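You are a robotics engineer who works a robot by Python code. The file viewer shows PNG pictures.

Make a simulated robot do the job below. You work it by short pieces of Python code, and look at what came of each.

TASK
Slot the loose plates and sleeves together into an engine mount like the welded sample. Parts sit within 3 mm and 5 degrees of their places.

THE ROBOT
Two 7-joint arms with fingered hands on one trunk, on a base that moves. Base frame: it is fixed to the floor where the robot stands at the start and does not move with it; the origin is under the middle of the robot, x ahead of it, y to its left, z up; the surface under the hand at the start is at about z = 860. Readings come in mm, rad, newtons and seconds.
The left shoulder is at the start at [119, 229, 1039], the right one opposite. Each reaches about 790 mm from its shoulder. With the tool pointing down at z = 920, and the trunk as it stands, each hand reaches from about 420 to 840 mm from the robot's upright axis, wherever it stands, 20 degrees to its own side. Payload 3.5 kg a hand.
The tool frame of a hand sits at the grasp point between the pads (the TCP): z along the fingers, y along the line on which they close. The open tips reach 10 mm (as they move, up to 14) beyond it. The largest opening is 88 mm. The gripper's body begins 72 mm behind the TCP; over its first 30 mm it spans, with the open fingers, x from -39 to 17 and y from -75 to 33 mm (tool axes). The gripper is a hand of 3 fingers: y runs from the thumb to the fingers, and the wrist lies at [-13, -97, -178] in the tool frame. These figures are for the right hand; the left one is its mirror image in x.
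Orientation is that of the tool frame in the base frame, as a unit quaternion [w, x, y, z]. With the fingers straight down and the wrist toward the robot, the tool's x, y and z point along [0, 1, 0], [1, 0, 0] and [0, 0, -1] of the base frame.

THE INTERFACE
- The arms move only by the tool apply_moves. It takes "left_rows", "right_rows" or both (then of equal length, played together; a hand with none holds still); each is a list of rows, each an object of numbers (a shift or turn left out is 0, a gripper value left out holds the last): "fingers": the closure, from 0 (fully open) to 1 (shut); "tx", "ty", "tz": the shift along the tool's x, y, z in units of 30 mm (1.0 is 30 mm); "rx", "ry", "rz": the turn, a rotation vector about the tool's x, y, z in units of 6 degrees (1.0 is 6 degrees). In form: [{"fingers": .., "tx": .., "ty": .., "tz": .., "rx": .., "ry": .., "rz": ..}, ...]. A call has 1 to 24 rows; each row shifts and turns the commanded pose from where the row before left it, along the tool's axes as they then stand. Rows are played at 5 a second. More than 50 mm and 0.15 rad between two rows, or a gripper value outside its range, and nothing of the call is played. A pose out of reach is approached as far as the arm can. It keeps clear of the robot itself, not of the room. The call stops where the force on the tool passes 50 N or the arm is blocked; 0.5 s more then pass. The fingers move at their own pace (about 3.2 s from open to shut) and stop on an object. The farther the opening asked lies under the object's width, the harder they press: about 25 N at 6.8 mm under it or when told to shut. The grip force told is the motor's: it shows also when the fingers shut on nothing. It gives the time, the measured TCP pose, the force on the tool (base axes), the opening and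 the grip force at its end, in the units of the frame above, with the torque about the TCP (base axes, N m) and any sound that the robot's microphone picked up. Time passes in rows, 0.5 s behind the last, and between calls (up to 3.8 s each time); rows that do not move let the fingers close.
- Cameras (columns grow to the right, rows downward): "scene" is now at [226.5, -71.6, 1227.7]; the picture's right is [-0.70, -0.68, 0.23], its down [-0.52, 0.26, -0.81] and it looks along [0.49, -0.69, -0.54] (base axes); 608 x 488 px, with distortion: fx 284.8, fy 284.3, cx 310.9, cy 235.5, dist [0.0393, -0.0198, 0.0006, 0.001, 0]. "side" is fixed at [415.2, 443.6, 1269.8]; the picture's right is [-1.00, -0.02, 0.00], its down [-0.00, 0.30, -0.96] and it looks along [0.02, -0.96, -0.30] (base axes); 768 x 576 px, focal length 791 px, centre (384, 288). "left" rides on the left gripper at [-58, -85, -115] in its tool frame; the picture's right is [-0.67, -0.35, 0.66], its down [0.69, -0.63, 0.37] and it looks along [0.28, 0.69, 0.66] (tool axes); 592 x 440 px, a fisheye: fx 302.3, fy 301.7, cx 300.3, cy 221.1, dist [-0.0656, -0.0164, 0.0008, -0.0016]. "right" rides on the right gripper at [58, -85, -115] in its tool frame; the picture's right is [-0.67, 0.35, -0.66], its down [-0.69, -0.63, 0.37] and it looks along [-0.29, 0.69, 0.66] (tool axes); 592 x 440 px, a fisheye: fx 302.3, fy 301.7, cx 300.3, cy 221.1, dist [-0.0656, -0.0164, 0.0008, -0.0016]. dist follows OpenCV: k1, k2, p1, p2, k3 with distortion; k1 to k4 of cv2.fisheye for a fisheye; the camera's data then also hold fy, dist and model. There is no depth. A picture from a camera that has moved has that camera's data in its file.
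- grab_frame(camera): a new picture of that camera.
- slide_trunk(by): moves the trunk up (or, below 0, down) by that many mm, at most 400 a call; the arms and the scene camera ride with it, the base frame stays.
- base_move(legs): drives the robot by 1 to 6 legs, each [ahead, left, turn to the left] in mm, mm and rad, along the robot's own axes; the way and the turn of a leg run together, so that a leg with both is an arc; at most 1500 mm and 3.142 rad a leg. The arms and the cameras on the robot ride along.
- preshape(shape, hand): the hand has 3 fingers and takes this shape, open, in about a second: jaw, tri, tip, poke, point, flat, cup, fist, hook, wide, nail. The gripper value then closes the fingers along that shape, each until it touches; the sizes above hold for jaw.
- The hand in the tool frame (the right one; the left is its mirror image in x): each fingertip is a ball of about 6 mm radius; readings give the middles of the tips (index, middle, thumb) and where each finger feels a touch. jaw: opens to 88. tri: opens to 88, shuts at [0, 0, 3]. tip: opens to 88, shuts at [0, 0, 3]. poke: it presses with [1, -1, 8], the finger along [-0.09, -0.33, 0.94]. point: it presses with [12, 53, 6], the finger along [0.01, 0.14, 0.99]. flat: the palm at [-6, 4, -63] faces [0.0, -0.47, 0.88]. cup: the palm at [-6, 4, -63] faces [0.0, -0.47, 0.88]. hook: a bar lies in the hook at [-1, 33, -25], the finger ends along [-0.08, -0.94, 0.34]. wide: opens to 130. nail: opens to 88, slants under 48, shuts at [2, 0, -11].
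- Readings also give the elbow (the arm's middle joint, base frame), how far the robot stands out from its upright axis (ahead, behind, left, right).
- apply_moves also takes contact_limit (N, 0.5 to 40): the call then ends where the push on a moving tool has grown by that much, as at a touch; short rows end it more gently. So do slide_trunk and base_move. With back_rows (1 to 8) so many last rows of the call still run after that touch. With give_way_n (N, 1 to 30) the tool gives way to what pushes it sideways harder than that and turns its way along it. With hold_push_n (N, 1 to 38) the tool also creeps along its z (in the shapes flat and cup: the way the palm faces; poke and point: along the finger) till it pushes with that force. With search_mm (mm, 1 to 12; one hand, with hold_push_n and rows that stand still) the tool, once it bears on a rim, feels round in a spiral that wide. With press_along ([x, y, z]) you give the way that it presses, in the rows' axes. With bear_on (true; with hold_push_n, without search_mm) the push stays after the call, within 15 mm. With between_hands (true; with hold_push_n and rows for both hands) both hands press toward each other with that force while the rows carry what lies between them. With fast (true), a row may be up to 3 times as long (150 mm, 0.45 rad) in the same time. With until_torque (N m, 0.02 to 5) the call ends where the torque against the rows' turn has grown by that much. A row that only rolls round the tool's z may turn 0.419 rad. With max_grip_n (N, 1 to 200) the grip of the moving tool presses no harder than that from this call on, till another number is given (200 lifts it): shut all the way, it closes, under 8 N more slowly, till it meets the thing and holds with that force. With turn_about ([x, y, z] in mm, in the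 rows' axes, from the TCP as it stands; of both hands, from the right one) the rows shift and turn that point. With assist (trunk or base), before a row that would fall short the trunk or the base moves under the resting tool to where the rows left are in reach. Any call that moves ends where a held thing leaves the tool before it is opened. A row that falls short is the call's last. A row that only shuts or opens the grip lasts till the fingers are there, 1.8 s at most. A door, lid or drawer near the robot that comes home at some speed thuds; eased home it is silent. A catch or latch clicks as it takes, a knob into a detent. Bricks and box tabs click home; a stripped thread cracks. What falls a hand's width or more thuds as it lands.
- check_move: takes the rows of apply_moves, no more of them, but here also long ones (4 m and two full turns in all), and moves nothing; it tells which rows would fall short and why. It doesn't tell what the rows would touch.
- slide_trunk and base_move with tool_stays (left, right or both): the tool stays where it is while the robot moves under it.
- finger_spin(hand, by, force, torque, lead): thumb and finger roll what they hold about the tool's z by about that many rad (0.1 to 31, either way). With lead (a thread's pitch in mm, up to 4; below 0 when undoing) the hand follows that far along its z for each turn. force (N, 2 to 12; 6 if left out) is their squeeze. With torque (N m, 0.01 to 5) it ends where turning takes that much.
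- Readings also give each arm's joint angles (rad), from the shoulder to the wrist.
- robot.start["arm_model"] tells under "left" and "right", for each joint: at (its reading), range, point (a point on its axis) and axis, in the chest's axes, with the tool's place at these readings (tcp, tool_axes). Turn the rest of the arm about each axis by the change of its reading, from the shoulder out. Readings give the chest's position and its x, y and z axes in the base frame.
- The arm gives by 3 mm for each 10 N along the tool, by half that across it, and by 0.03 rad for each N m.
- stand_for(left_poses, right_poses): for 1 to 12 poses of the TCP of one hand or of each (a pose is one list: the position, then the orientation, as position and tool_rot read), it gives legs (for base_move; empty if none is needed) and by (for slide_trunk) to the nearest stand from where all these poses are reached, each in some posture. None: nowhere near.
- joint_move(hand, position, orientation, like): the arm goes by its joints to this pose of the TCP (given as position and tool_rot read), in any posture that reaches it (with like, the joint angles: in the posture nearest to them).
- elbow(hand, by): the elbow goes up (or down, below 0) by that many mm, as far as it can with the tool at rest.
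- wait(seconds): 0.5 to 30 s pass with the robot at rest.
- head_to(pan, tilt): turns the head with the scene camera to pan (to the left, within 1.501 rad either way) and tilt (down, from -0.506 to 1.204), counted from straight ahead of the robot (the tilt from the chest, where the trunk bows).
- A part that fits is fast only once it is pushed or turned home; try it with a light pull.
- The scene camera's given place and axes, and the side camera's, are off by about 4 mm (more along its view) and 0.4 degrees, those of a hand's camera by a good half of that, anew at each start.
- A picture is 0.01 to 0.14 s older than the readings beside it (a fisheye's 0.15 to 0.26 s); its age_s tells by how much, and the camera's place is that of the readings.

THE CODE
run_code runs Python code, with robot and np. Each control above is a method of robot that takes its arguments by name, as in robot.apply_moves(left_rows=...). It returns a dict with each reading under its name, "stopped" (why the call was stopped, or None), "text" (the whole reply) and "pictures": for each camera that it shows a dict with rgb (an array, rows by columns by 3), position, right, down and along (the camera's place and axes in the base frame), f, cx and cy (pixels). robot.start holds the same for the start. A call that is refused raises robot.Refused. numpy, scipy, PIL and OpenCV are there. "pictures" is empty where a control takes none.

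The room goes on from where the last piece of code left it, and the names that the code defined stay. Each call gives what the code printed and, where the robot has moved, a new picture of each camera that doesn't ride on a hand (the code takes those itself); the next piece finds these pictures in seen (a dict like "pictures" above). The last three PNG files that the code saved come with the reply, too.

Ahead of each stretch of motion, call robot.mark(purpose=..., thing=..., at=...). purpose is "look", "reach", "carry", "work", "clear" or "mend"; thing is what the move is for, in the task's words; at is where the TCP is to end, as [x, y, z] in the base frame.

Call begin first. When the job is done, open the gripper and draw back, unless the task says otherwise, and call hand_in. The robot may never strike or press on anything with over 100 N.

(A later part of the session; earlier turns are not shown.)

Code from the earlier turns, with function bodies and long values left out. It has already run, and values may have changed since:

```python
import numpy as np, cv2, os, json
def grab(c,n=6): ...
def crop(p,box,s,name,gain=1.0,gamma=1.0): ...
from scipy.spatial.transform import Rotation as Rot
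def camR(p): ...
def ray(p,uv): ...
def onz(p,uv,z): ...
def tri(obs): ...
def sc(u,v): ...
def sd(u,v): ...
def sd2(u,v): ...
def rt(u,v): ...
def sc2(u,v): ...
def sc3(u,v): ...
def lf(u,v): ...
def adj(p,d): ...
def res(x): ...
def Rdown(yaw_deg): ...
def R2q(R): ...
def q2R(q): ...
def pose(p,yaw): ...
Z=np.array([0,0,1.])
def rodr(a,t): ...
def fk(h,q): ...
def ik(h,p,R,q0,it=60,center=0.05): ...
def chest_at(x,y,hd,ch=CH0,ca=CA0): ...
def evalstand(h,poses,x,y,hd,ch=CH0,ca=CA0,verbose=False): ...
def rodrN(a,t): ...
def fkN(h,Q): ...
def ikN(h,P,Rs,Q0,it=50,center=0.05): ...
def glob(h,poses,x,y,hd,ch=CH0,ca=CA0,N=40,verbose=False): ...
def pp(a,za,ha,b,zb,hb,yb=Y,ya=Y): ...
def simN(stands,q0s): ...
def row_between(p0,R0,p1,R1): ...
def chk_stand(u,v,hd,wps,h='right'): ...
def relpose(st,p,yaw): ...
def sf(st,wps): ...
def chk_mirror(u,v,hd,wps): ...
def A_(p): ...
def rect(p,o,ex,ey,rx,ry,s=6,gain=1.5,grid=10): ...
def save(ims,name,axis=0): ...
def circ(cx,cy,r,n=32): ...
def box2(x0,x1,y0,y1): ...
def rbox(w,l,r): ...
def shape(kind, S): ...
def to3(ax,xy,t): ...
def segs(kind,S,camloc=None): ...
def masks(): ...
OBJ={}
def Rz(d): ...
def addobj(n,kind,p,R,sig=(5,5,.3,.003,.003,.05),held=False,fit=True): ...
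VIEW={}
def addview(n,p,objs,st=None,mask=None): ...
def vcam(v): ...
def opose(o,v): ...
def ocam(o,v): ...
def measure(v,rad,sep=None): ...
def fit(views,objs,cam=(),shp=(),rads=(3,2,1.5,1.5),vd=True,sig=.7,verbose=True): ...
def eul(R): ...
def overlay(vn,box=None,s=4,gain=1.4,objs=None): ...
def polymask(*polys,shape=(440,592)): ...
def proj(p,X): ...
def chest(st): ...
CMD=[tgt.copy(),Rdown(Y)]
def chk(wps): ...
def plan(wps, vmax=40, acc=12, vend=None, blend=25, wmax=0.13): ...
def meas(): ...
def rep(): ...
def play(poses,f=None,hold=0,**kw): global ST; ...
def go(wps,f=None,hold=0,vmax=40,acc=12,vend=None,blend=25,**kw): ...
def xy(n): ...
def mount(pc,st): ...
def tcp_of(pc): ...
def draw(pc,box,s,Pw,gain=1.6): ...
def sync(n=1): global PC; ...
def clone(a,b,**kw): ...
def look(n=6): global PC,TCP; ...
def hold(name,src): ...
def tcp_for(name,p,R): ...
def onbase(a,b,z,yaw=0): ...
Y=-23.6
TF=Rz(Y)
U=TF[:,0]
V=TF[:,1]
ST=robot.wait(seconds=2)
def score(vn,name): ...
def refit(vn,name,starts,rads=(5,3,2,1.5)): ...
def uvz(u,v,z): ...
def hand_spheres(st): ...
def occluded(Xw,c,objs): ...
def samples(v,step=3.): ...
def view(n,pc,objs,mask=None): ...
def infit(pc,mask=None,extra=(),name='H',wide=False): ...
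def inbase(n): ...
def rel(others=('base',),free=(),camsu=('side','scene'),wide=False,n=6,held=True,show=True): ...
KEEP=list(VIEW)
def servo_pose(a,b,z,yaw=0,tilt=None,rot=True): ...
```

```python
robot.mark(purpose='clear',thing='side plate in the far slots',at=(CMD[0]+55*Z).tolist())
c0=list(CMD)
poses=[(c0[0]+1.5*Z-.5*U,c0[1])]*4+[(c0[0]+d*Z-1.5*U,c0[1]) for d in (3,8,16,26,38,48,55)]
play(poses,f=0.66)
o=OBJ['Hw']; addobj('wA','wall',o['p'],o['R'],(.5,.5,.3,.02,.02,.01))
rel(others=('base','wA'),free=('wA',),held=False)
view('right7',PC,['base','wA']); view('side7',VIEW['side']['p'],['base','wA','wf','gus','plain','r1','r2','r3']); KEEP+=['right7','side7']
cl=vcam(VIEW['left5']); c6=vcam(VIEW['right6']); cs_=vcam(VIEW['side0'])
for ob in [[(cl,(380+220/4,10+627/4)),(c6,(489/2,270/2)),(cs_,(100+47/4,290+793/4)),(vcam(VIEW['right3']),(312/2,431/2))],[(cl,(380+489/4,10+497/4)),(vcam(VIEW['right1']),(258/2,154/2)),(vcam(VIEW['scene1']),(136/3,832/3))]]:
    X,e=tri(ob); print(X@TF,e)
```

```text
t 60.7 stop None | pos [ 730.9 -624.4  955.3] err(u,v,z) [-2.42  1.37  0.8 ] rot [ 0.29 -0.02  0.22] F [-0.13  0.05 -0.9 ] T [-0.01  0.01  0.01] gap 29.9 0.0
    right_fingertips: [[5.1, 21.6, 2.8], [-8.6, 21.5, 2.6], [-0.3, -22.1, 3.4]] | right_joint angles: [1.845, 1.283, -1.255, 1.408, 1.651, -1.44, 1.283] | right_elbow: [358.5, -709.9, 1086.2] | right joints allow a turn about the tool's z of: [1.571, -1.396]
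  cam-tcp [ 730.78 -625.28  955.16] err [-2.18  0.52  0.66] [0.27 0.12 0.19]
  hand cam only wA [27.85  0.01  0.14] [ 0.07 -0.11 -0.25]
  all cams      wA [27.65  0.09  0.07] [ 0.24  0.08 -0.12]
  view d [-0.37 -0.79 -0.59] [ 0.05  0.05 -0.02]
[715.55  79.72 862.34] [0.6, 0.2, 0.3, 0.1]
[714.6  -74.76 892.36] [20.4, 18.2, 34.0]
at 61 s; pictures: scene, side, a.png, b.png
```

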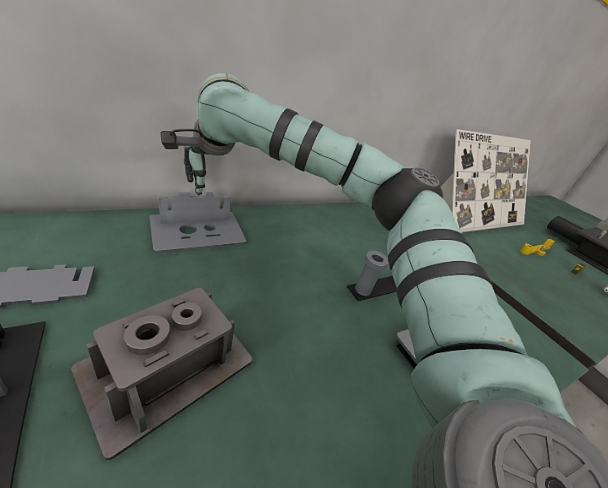

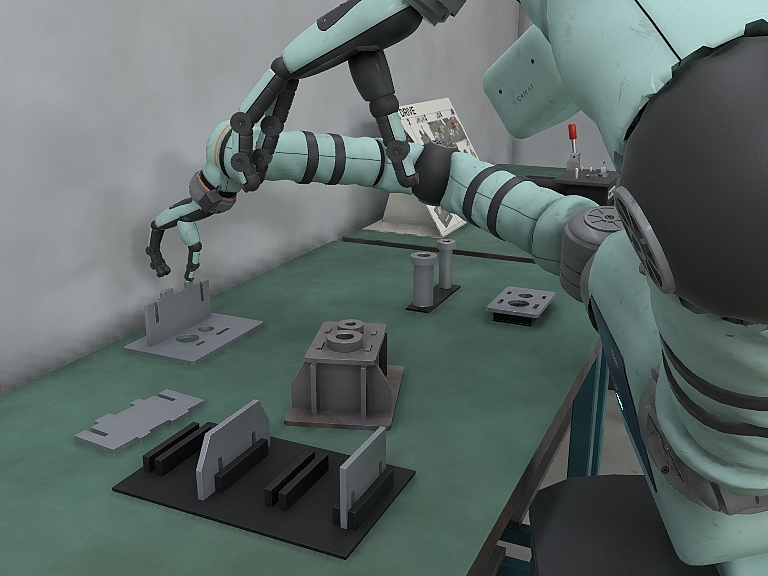

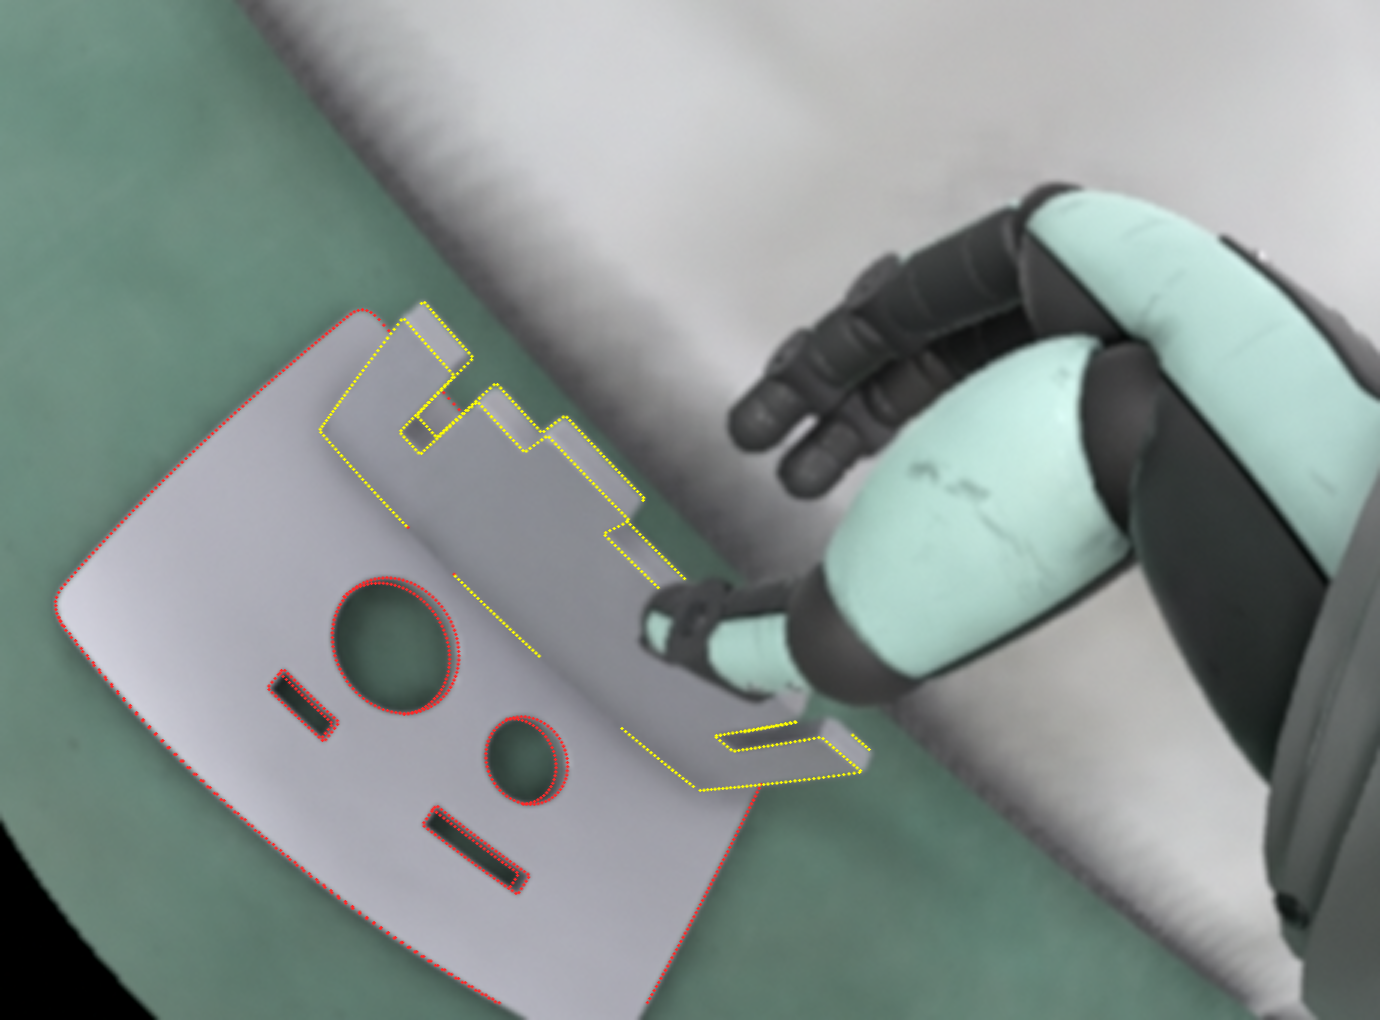

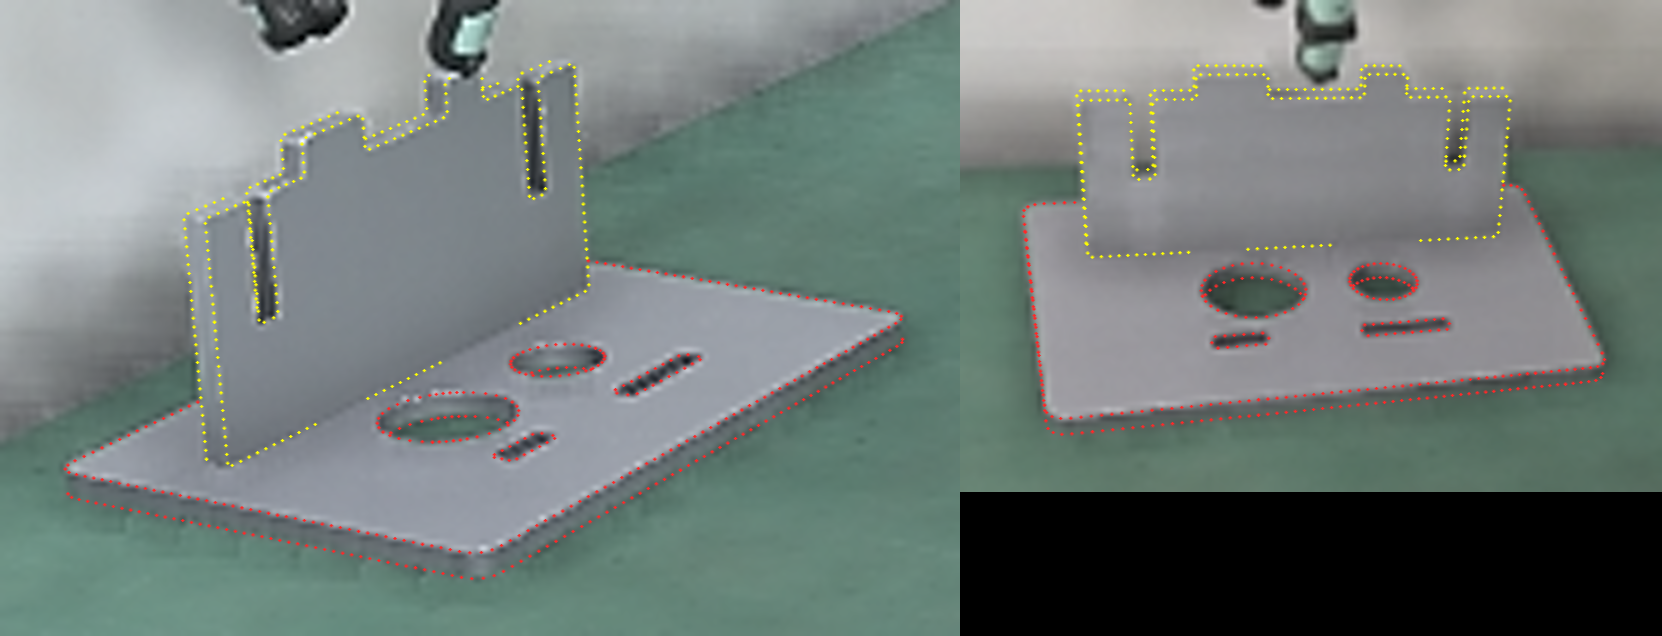

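```python
def Rtilt(yaw,tilt,roll=0):
    # tilt>0: finger side goes up
    T=Rz(yaw); return rodr(T[:,1],-np.radians(tilt))@rodr(T[:,0],np.radians(roll))@Rdown(yaw)
Fp=np.array([-2,28.3,3.2])
def byF(f,R): return (np.array(f)-R@Fp,R)
o=OBJ['wf']; yf=np.degrees(np.arctan2(o['R'][1,2],o['R'][0,2])); print(yf)
f0=(o['p']+o['R']@[0,-2.9,77])*[1,1,0]
R_=Rtilt(yf,-10,-2)
robot.mark(purpose='mend',thing='fallen side plate',at=byF(f0+866*Z,R_)[0].tolist())
wps=[(CMD[0]+8*Z-50*U+40*V,CMD[1]),byF(f0+925*Z,R_),byF(f0+876*Z,R_)]
print(chk(wps+[byF(uvz(785,-40,866),Rtilt(Y,-10)),byF(uvz(765,-40,912),Rtilt(Y,10)),byF(uvz(720,-40,931),Rtilt(Y,28))]))
go(wps,f=0.5,vend=5,hold=2,max_grip_n=200)
p=look(); view('r',p,['wf','r1','gus','r2']); VIEW['r']['sig']=np.r_[1.5,1.5,1.5,.006,.006,.006]; fit(['r'],[],rads=(4,3,2,1.5))
def true_tcp(vn='r'): return tcp_of(adj(VIEW[vn]['p'],VIEW[vn]['d']))
def tips_in(n):
    tp_,tR_=true_tcp(); o=OBJ[n]; T=np.array(ST['right_fingertips'])@tR_.T+tp_
    print('  true-CMD',(tp_-CMD[0])@TF,'tips in',n,((T-o['p'])@o['R']).round(1).tolist(),'z',T[:,2])
tips_in('wf')
save(overlay('r',(40,100,500,440),3),'a.png'); save(crop(grab('side'),(60,340,230,480),7,None,1.8),'b.png')
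```

```text
-29.131850887776594
every row is in reach
t 64.4 stop None | pos [ 719.6 -363.8  882.8] err(u,v,z) [-0.08  0.81 -1.19] rot [-0.22 -0.15  0.19] F [-0.24  0.55  0.  ] T [-0.02 -0.01 -0.02] gap 42.8 0.3
    right_mean force: [0.19, 0.06, 0.1] | right_fingertips: [[5.1, 27.8, 2.8], [-8.3, 27.7, 2.4], [-0.4, -29.0, 3.6]] | right_joint angles: [2.021, 0.658, -1.459, 1.215, 1.888, -1.796, 1.979] | right_elbow: [456.1, -543.7, 1082.8] | right joints allow a turn about the tool's z of: [0.698, -1.92]
  cam-tcp [ 718.59 -364.76  884.21] err [-0.61 -0.48  0.21] [ 0.02 -0.06  0.09]
view r [-0.83 -0.22 -0.26] [ 0.13 -0.05  0.01] {'wf': (120, 0.11)}
  true-CMD [-1.15  0.03  0.01] tips in wf [[-13.1, 4.1, 75.4], [-13.9, -9.3, 75.5], [-22.4, -1.4, 19.4]] z [876.24 877.13 885.51]
at 64 s; pictures: scene, side, a.png, b.png
```

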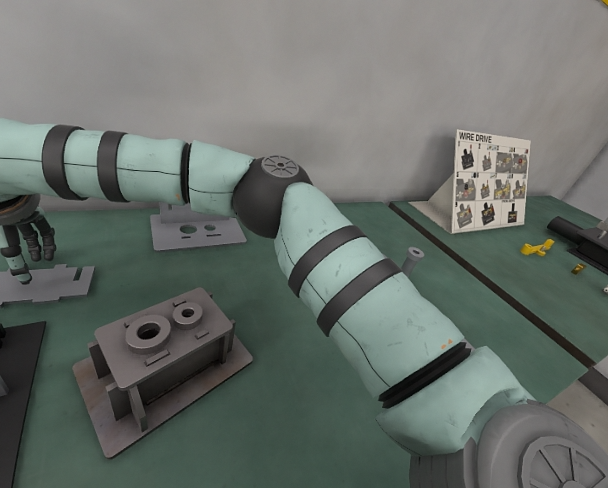

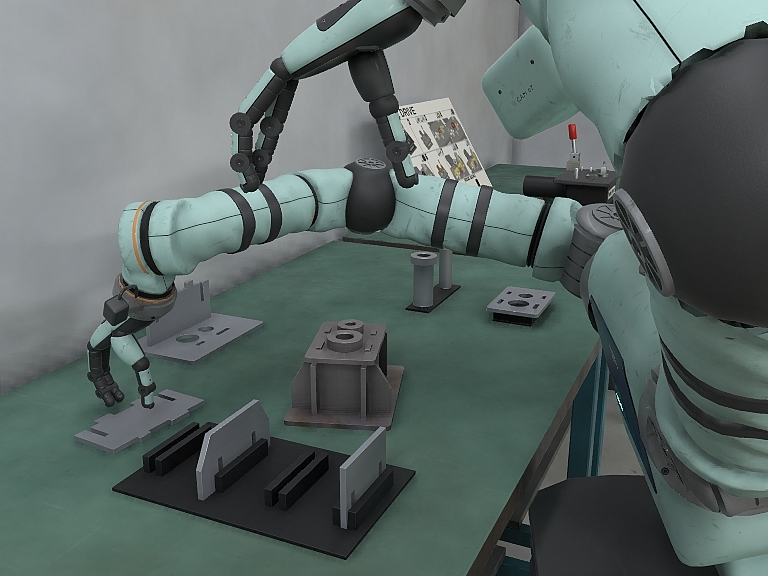

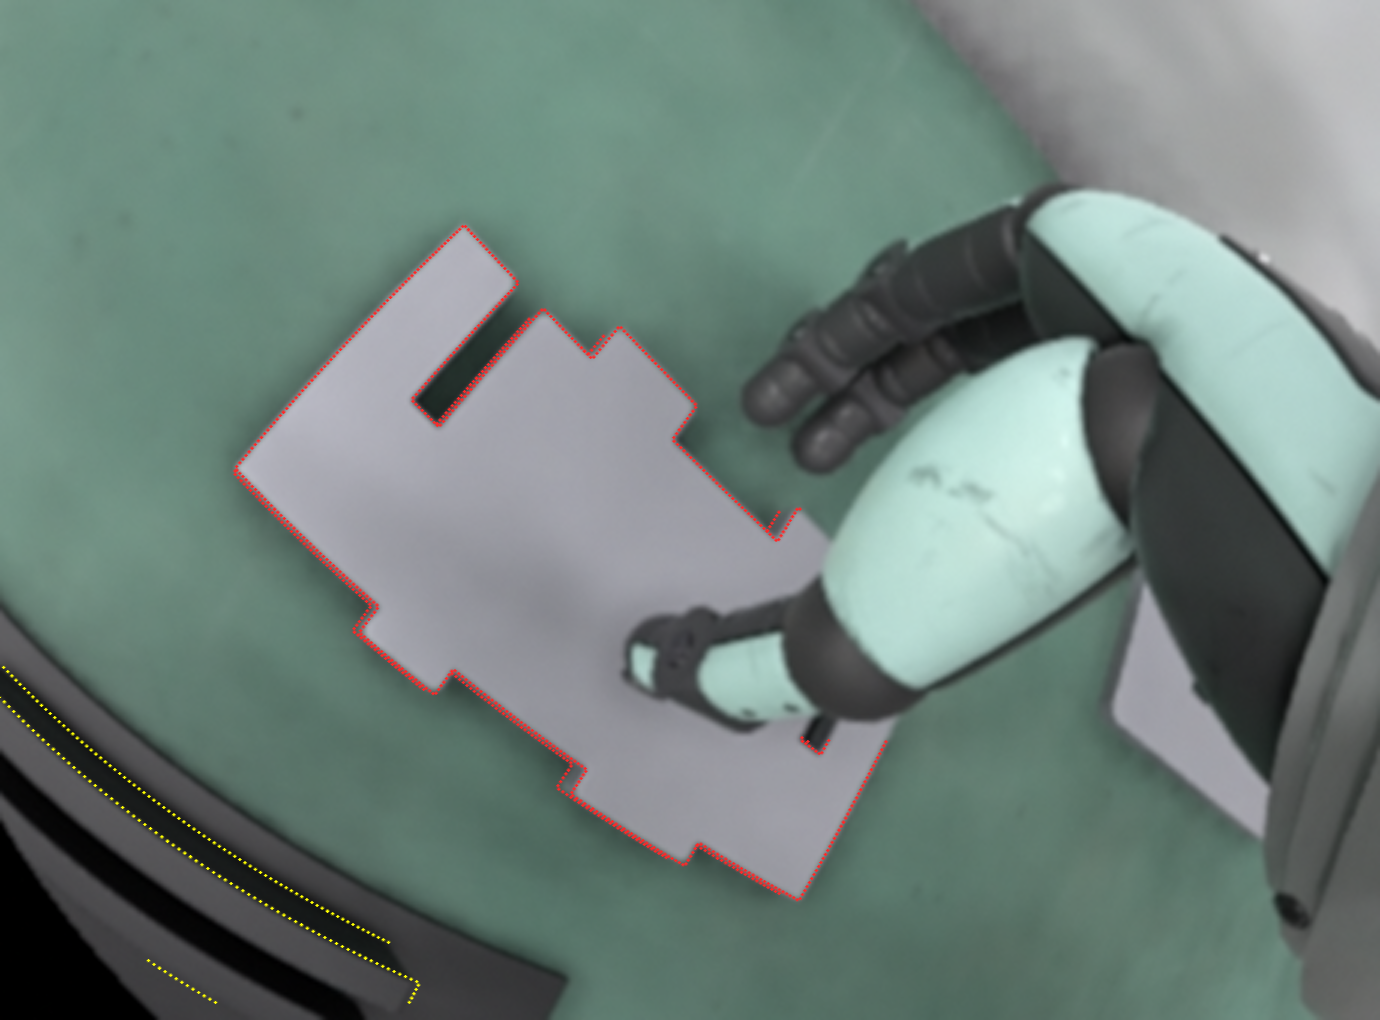

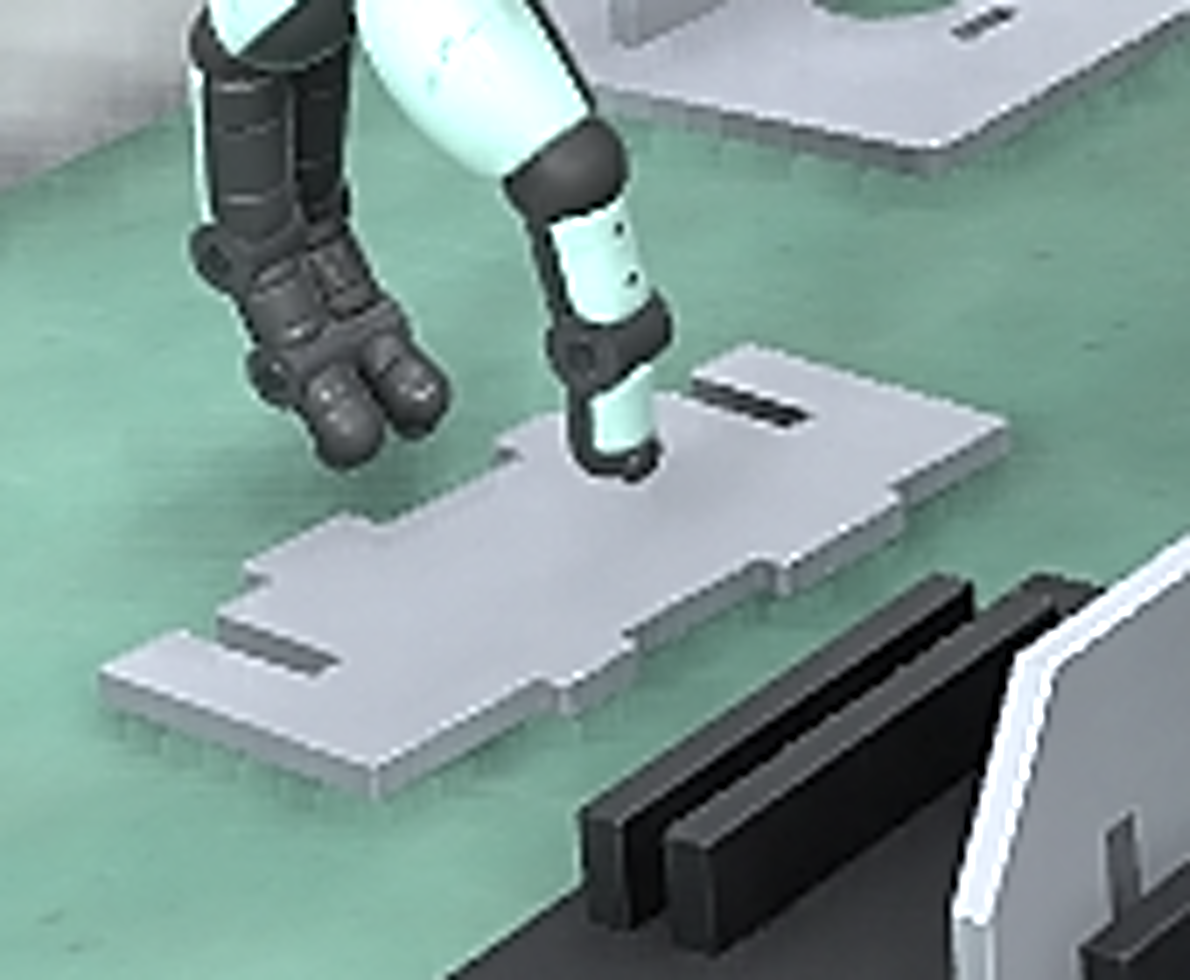

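```python
view('right8',PC,['wf','r1','gus','r2']); KEEP+=['right8']
dz=o['R'][:,2]*[1,1,0]; R_=Rtilt(yf,-10,0)
play([byF(f0-k*dz+z*Z,R_) for k,z in ((1,873),(3,869.5),(4,867.2),(4,866),(4,865.3))],hold=2)
def lookwf(free=False,rads=(4,3,2,1.5)):
    p=look(); ob=['wf','r1','gus','r2']
    view('r',p,ob); VIEW['r']['sig']=np.r_[1.,1.,1.,.004,.004,.004]
    ps=grab('side'); view('side',ps,ob)
    o=OBJ['wf']; o['p0']=o['p'].copy(); o['R0']=o['R'].copy()
    if free: fit(['side'],['wf'],rads=rads,verbose=False)
    fit(['r','side'],['wf'] if free else [],rads=rads,verbose=False)
    print('  wf',o['p']@TF,'up angle',np.degrees(np.arctan2(o['R'][2,2],o['R'][:,2]@U)),'b axis',o['R'][:,1]@TF*57.3,'scores',score('r','wf'),score('side','wf'))
    tips_in('wf')
    save(overlay('r',(40,100,500,440),3),'a.png'); save(overlay('side',(70,330,250,490),7,1.8),'b.png')
lookwf()
```

```text
t 66.3 stop None | pos [ 715.4 -362.3  874. ] err(u,v,z) [-0.55  0.23  0.63] rot [-0.13 -0.21  0.04] F [ 0.44 -0.25  5.  ] T [ 0.07 -0.13  0.04] gap 43.4 0.0
    right_mean force: [0.57, 0.17, 4.15] | right_fingertips: [[5.2, 27.7, 4.6], [-8.3, 27.7, 2.4], [-0.4, -29.0, 3.6]] | right_touch: [[7.4, 29.4, 10.0], -, -] | right_joint angles: [2.002, 0.681, -1.456, 1.265, 1.857, -1.758, 2.012] | right_elbow: [451.4, -551.6, 1078.5] | right joints allow a turn about the tool's z of: [0.873, -1.92]
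  cam-tcp [ 714.83 -362.99  875.11] err [-0.79 -0.64  1.74] [ 0.09 -0.19 -0.12]
  wf [755.77 -40.51 863.04] up angle 0.10660309795613256 b axis [ 5.52 57.03 -0.03] scores 103.56195246193774 106.28755532324908
  true-CMD [-1.13 -0.41  1.57] tips in wf [[-2.5, 3.7, 71.1], [-4.6, -9.8, 71.5], [-13.3, -1.8, 15.4]] z [865.65 867.81 876.38]
at 66 s; pictures: scene, side, a.png, b.png
```

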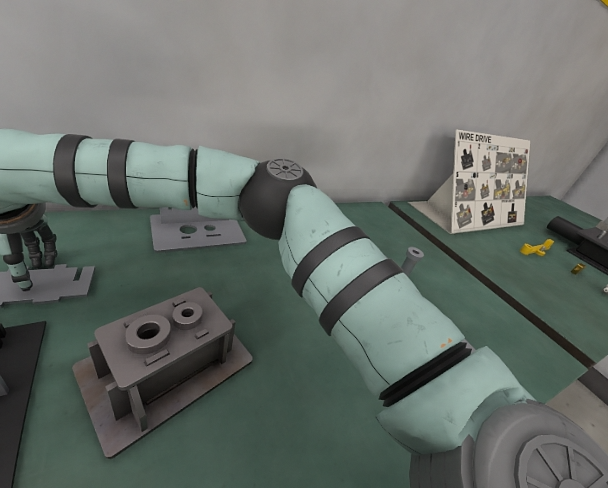

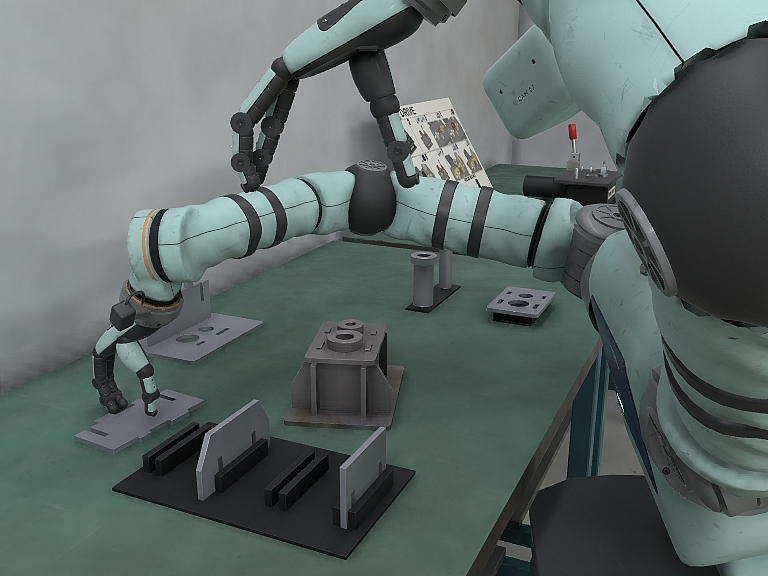

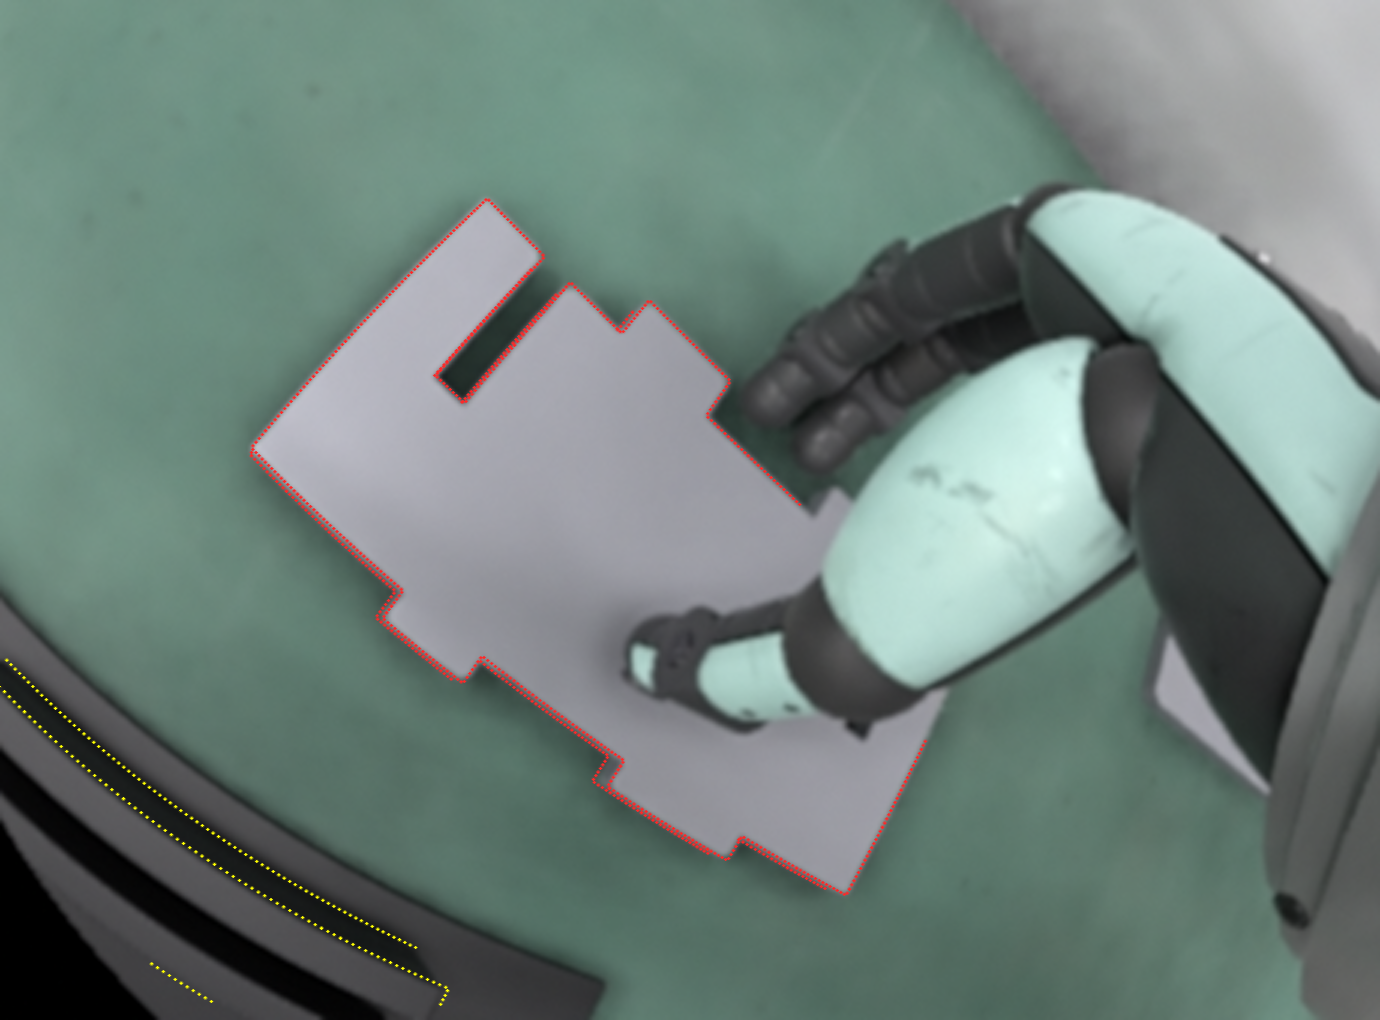

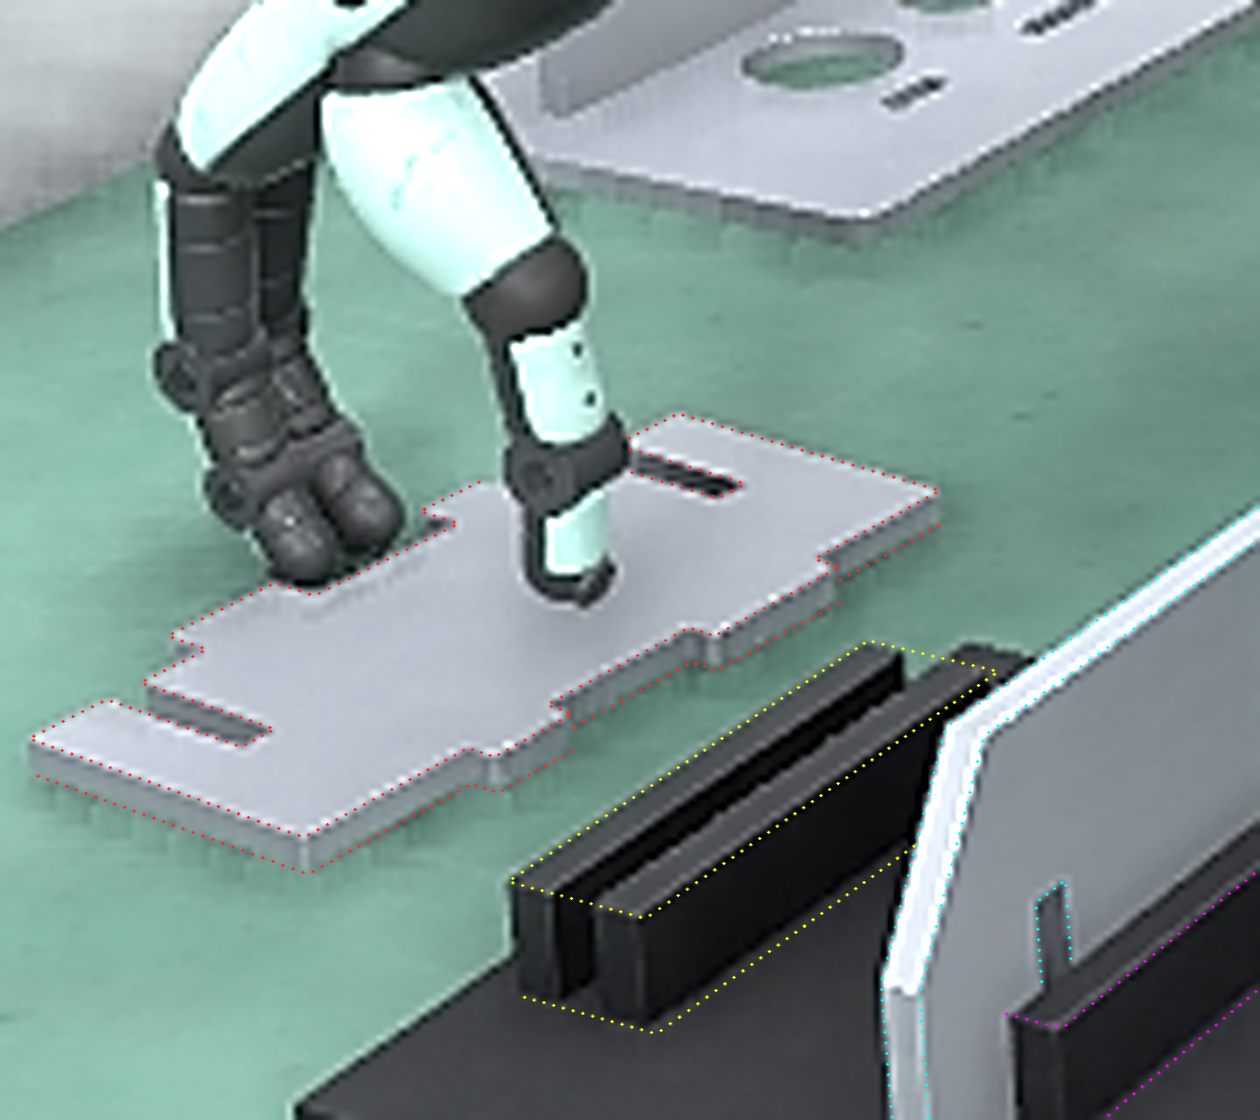

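```python
def Fnow(): return CMD[0]+CMD[1]@Fp
fa=Fnow()*[1,1,0]; fb=fa-8*dz; fc=uvz(788,-44.5,0)
poses=[byF(fa-3*dz+866.0*Z,Rtilt(yf,-10,1)),byF(fa-6*dz+866.1*Z,Rtilt(yf,-10,2)),byF(fb+866.1*Z,Rtilt(yf,-10,2))]
for s in (.1,.25,.4,.55,.7,.83,.93,1): poses.append(byF(fb+(fc-fb)*s+866.1*Z,Rtilt(yf+(Y-yf)*s,-10,2)))
play(poses,hold=2)
o=OBJ['wf']; o['R']=Rz(Y-yf)@o['R']; o['p']=uvz(723,-41.5,863.04)
def guess(name,vn,cands,rads=(4,3,2,1.5)):
    o=OBJ[name]; best=None
    for p_,R_ in cands:
        o['p']=p_.copy(); o['R']=R_.copy(); o['p0']=p_.copy(); o['R0']=R_.copy()
        fit([vn],[name],rads=rads,vd=False,verbose=False); s=score(vn,name)
        if best is None or s>best[0]: best=(s,o['p'].copy(),o['R'].copy())
    o['p'],o['R']=best[1:]; return best[0]
look(1); view('side',grab('side'),['wf','r1'])
print(guess('wf','side',[(o['p']+du*U+dv*V,Rz(a)@o['R']) for a in(-5,0,5) for du in (0,4,30) for dv in (-3,3)]))
lookwf(True)
```

```text
t 69.1 stop None | pos [ 678.5 -343.7  873.8] err(u,v,z) [-1.35 -0.7  -0.43] rot [-0.02 -0.46 -0.16] F [3.1  0.15 2.  ] T [ 0.01 -0.06  0.  ] gap 44.2 0.1
    right_mean force: [2.18, -1.67, 2.89] | right_fingertips: [[5.0, 27.2, 2.8], [-9.3, 26.8, 2.7], [-0.4, -29.0, 3.6]] | right_touch: [[6.0, 25.0, 5.7], [-9.7, 23.1, 5.0], -] | right_joint angles: [2.002, 0.75, -1.447, 1.491, 1.836, -1.73, 2.086] | right_elbow: [448.5, -570.6, 1082.4] | right joints allow a turn about the tool's z of: [1.047, -2.269]
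  cam-tcp [ 679.31 -343.19  874.69] err [-0.8   0.09  0.46] [-0.01 -0.26 -0.16]
72.4139943490173
  cam-tcp [ 679.31 -343.19  874.69] err [-0.8   0.09  0.46] [-0.01 -0.26 -0.16]
  wf [722.44 -37.49 863.07] up angle 0.09383609119001975 b axis [ 4.09 57.15 -0.04] scores 105.15765536967427 74.345390482529
  true-CMD [-0.64 -0.37  0.73] tips in wf [[-4.6, 4.0, 63.9], [-4.3, -10.2, 64.4], [-13.2, -5.1, 8.8]] z [867.77 867.48 876.3 ]
at 69 s; pictures: scene, side, a.png, b.png
```

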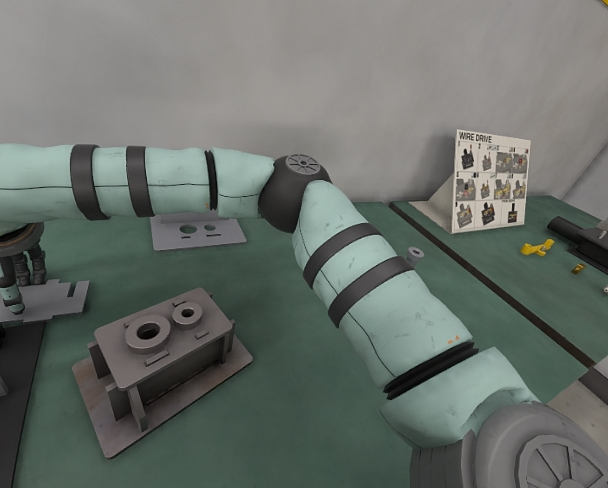

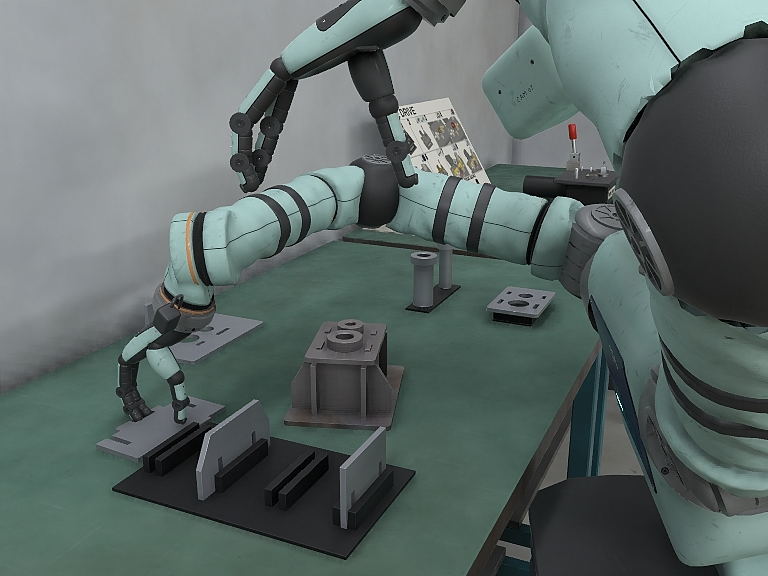

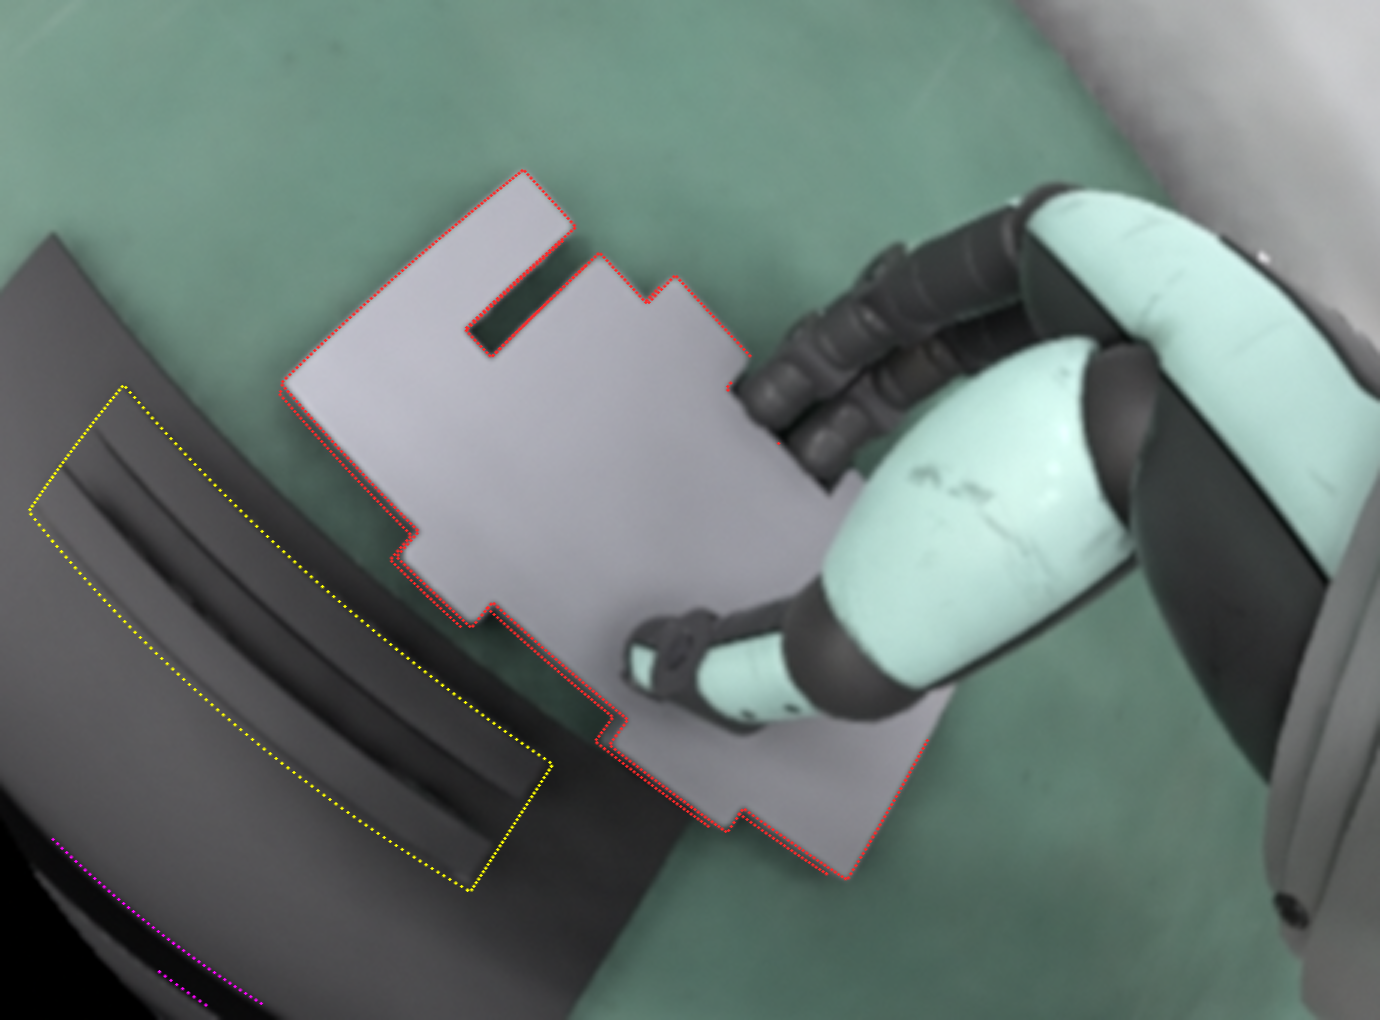

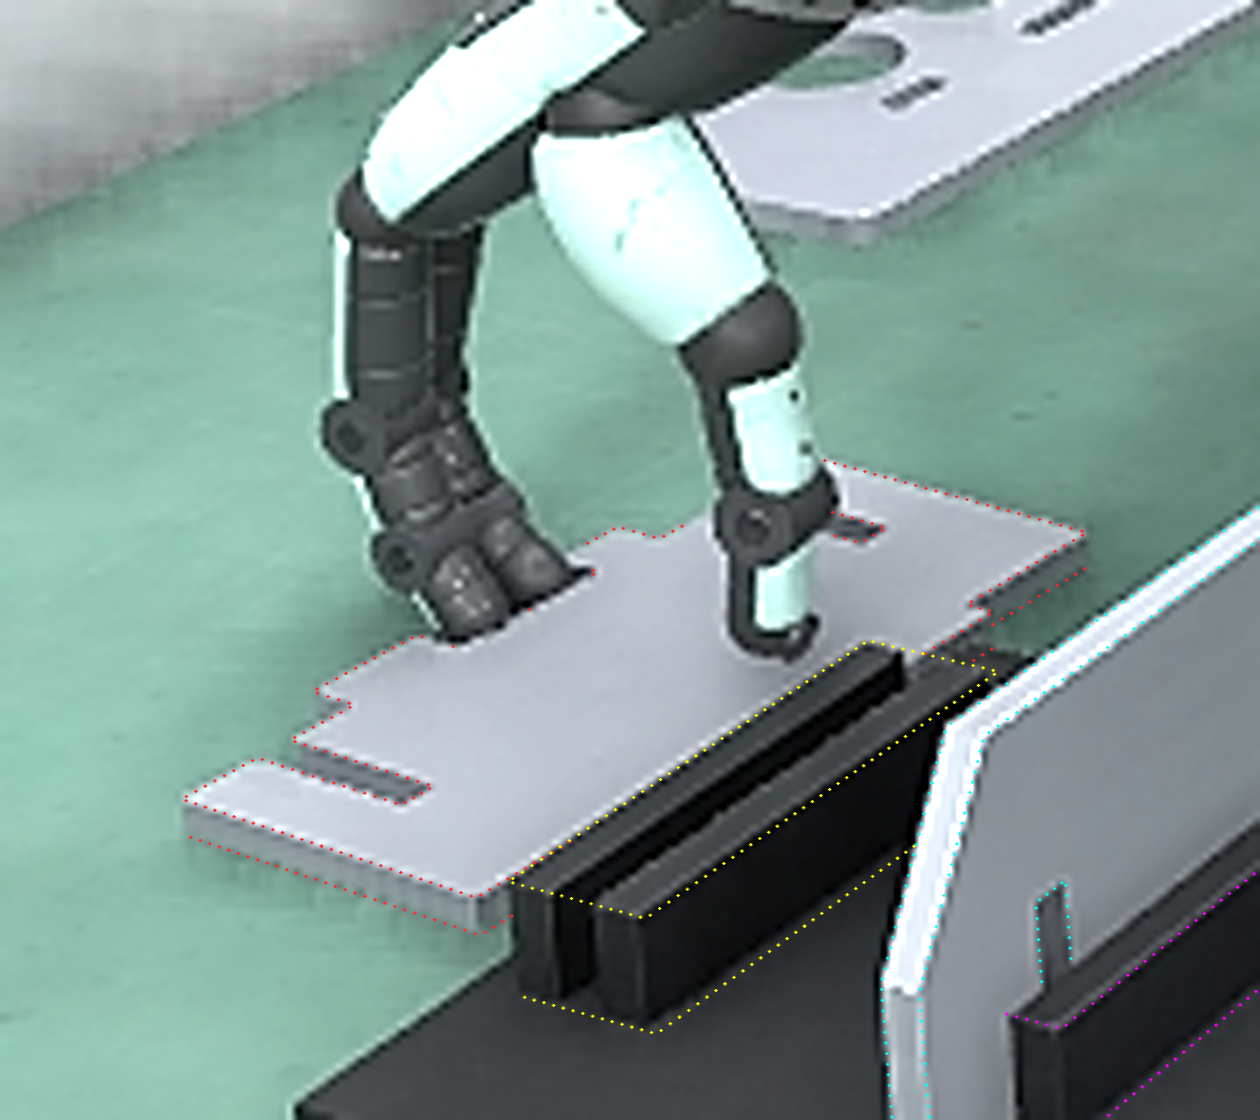

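```python
R_=Rtilt(Y,-10,2)
play([byF(uvz(*q),R_) for q in [(787,-42.8,865.9),(786,-41,865.5),(785,-39.7,865),(784,-39.5,864.6),(783,-39.5,864.6)]],hold=2)
o=OBJ['wf']; o['R']=Rz(3)@o['R']; o['p']=uvz(720.5,-37,863.04)
lookwf(True)
```

```text
t 71.0 stop None | pos [ 679.4 -338.2  875.8] err(u,v,z) [ 2.28 -0.3   3.07] rot [-0.18 -0.49 -0.15] F [ 4.73 -1.1   2.5 ] T [ 0.03 -0.13  0.01] gap 45.3 0.1
    right_mean force: [3.58, -2.32, 3.71] | right_fingertips: [[5.2, 28.9, 3.9], [-9.3, 28.6, 3.7], [-0.4, -29.0, 3.6]] | right_touch: [[6.3, 25.8, 7.1], [-8.5, 23.9, 4.4], -] | right_joint angles: [2.009, 0.737, -1.449, 1.489, 1.838, -1.735, 2.1] | right_elbow: [446.7, -569.6, 1082.1] | right joints allow a turn about the tool's z of: [1.047, -2.269]
  cam-tcp [ 677.63 -338.39  875.58] err [ 0.73 -1.19  2.85] [-0.03 -0.5  -0.22]
  wf [720.73 -37.08 863.04] up angle 0.0934941926522592 b axis [ 1.16 57.29 -0.03] scores 105.57779259308332 67.90097731233743
  true-CMD [ 0.86 -0.93  2.62] tips in wf [[-3.8, 5.1, 63.6], [-3.5, -9.4, 63.6], [-13.5, -1.5, 6.7]] z [866.9  866.67 876.6 ]
at 71 s; pictures: scene, side, a.png, b.png
```

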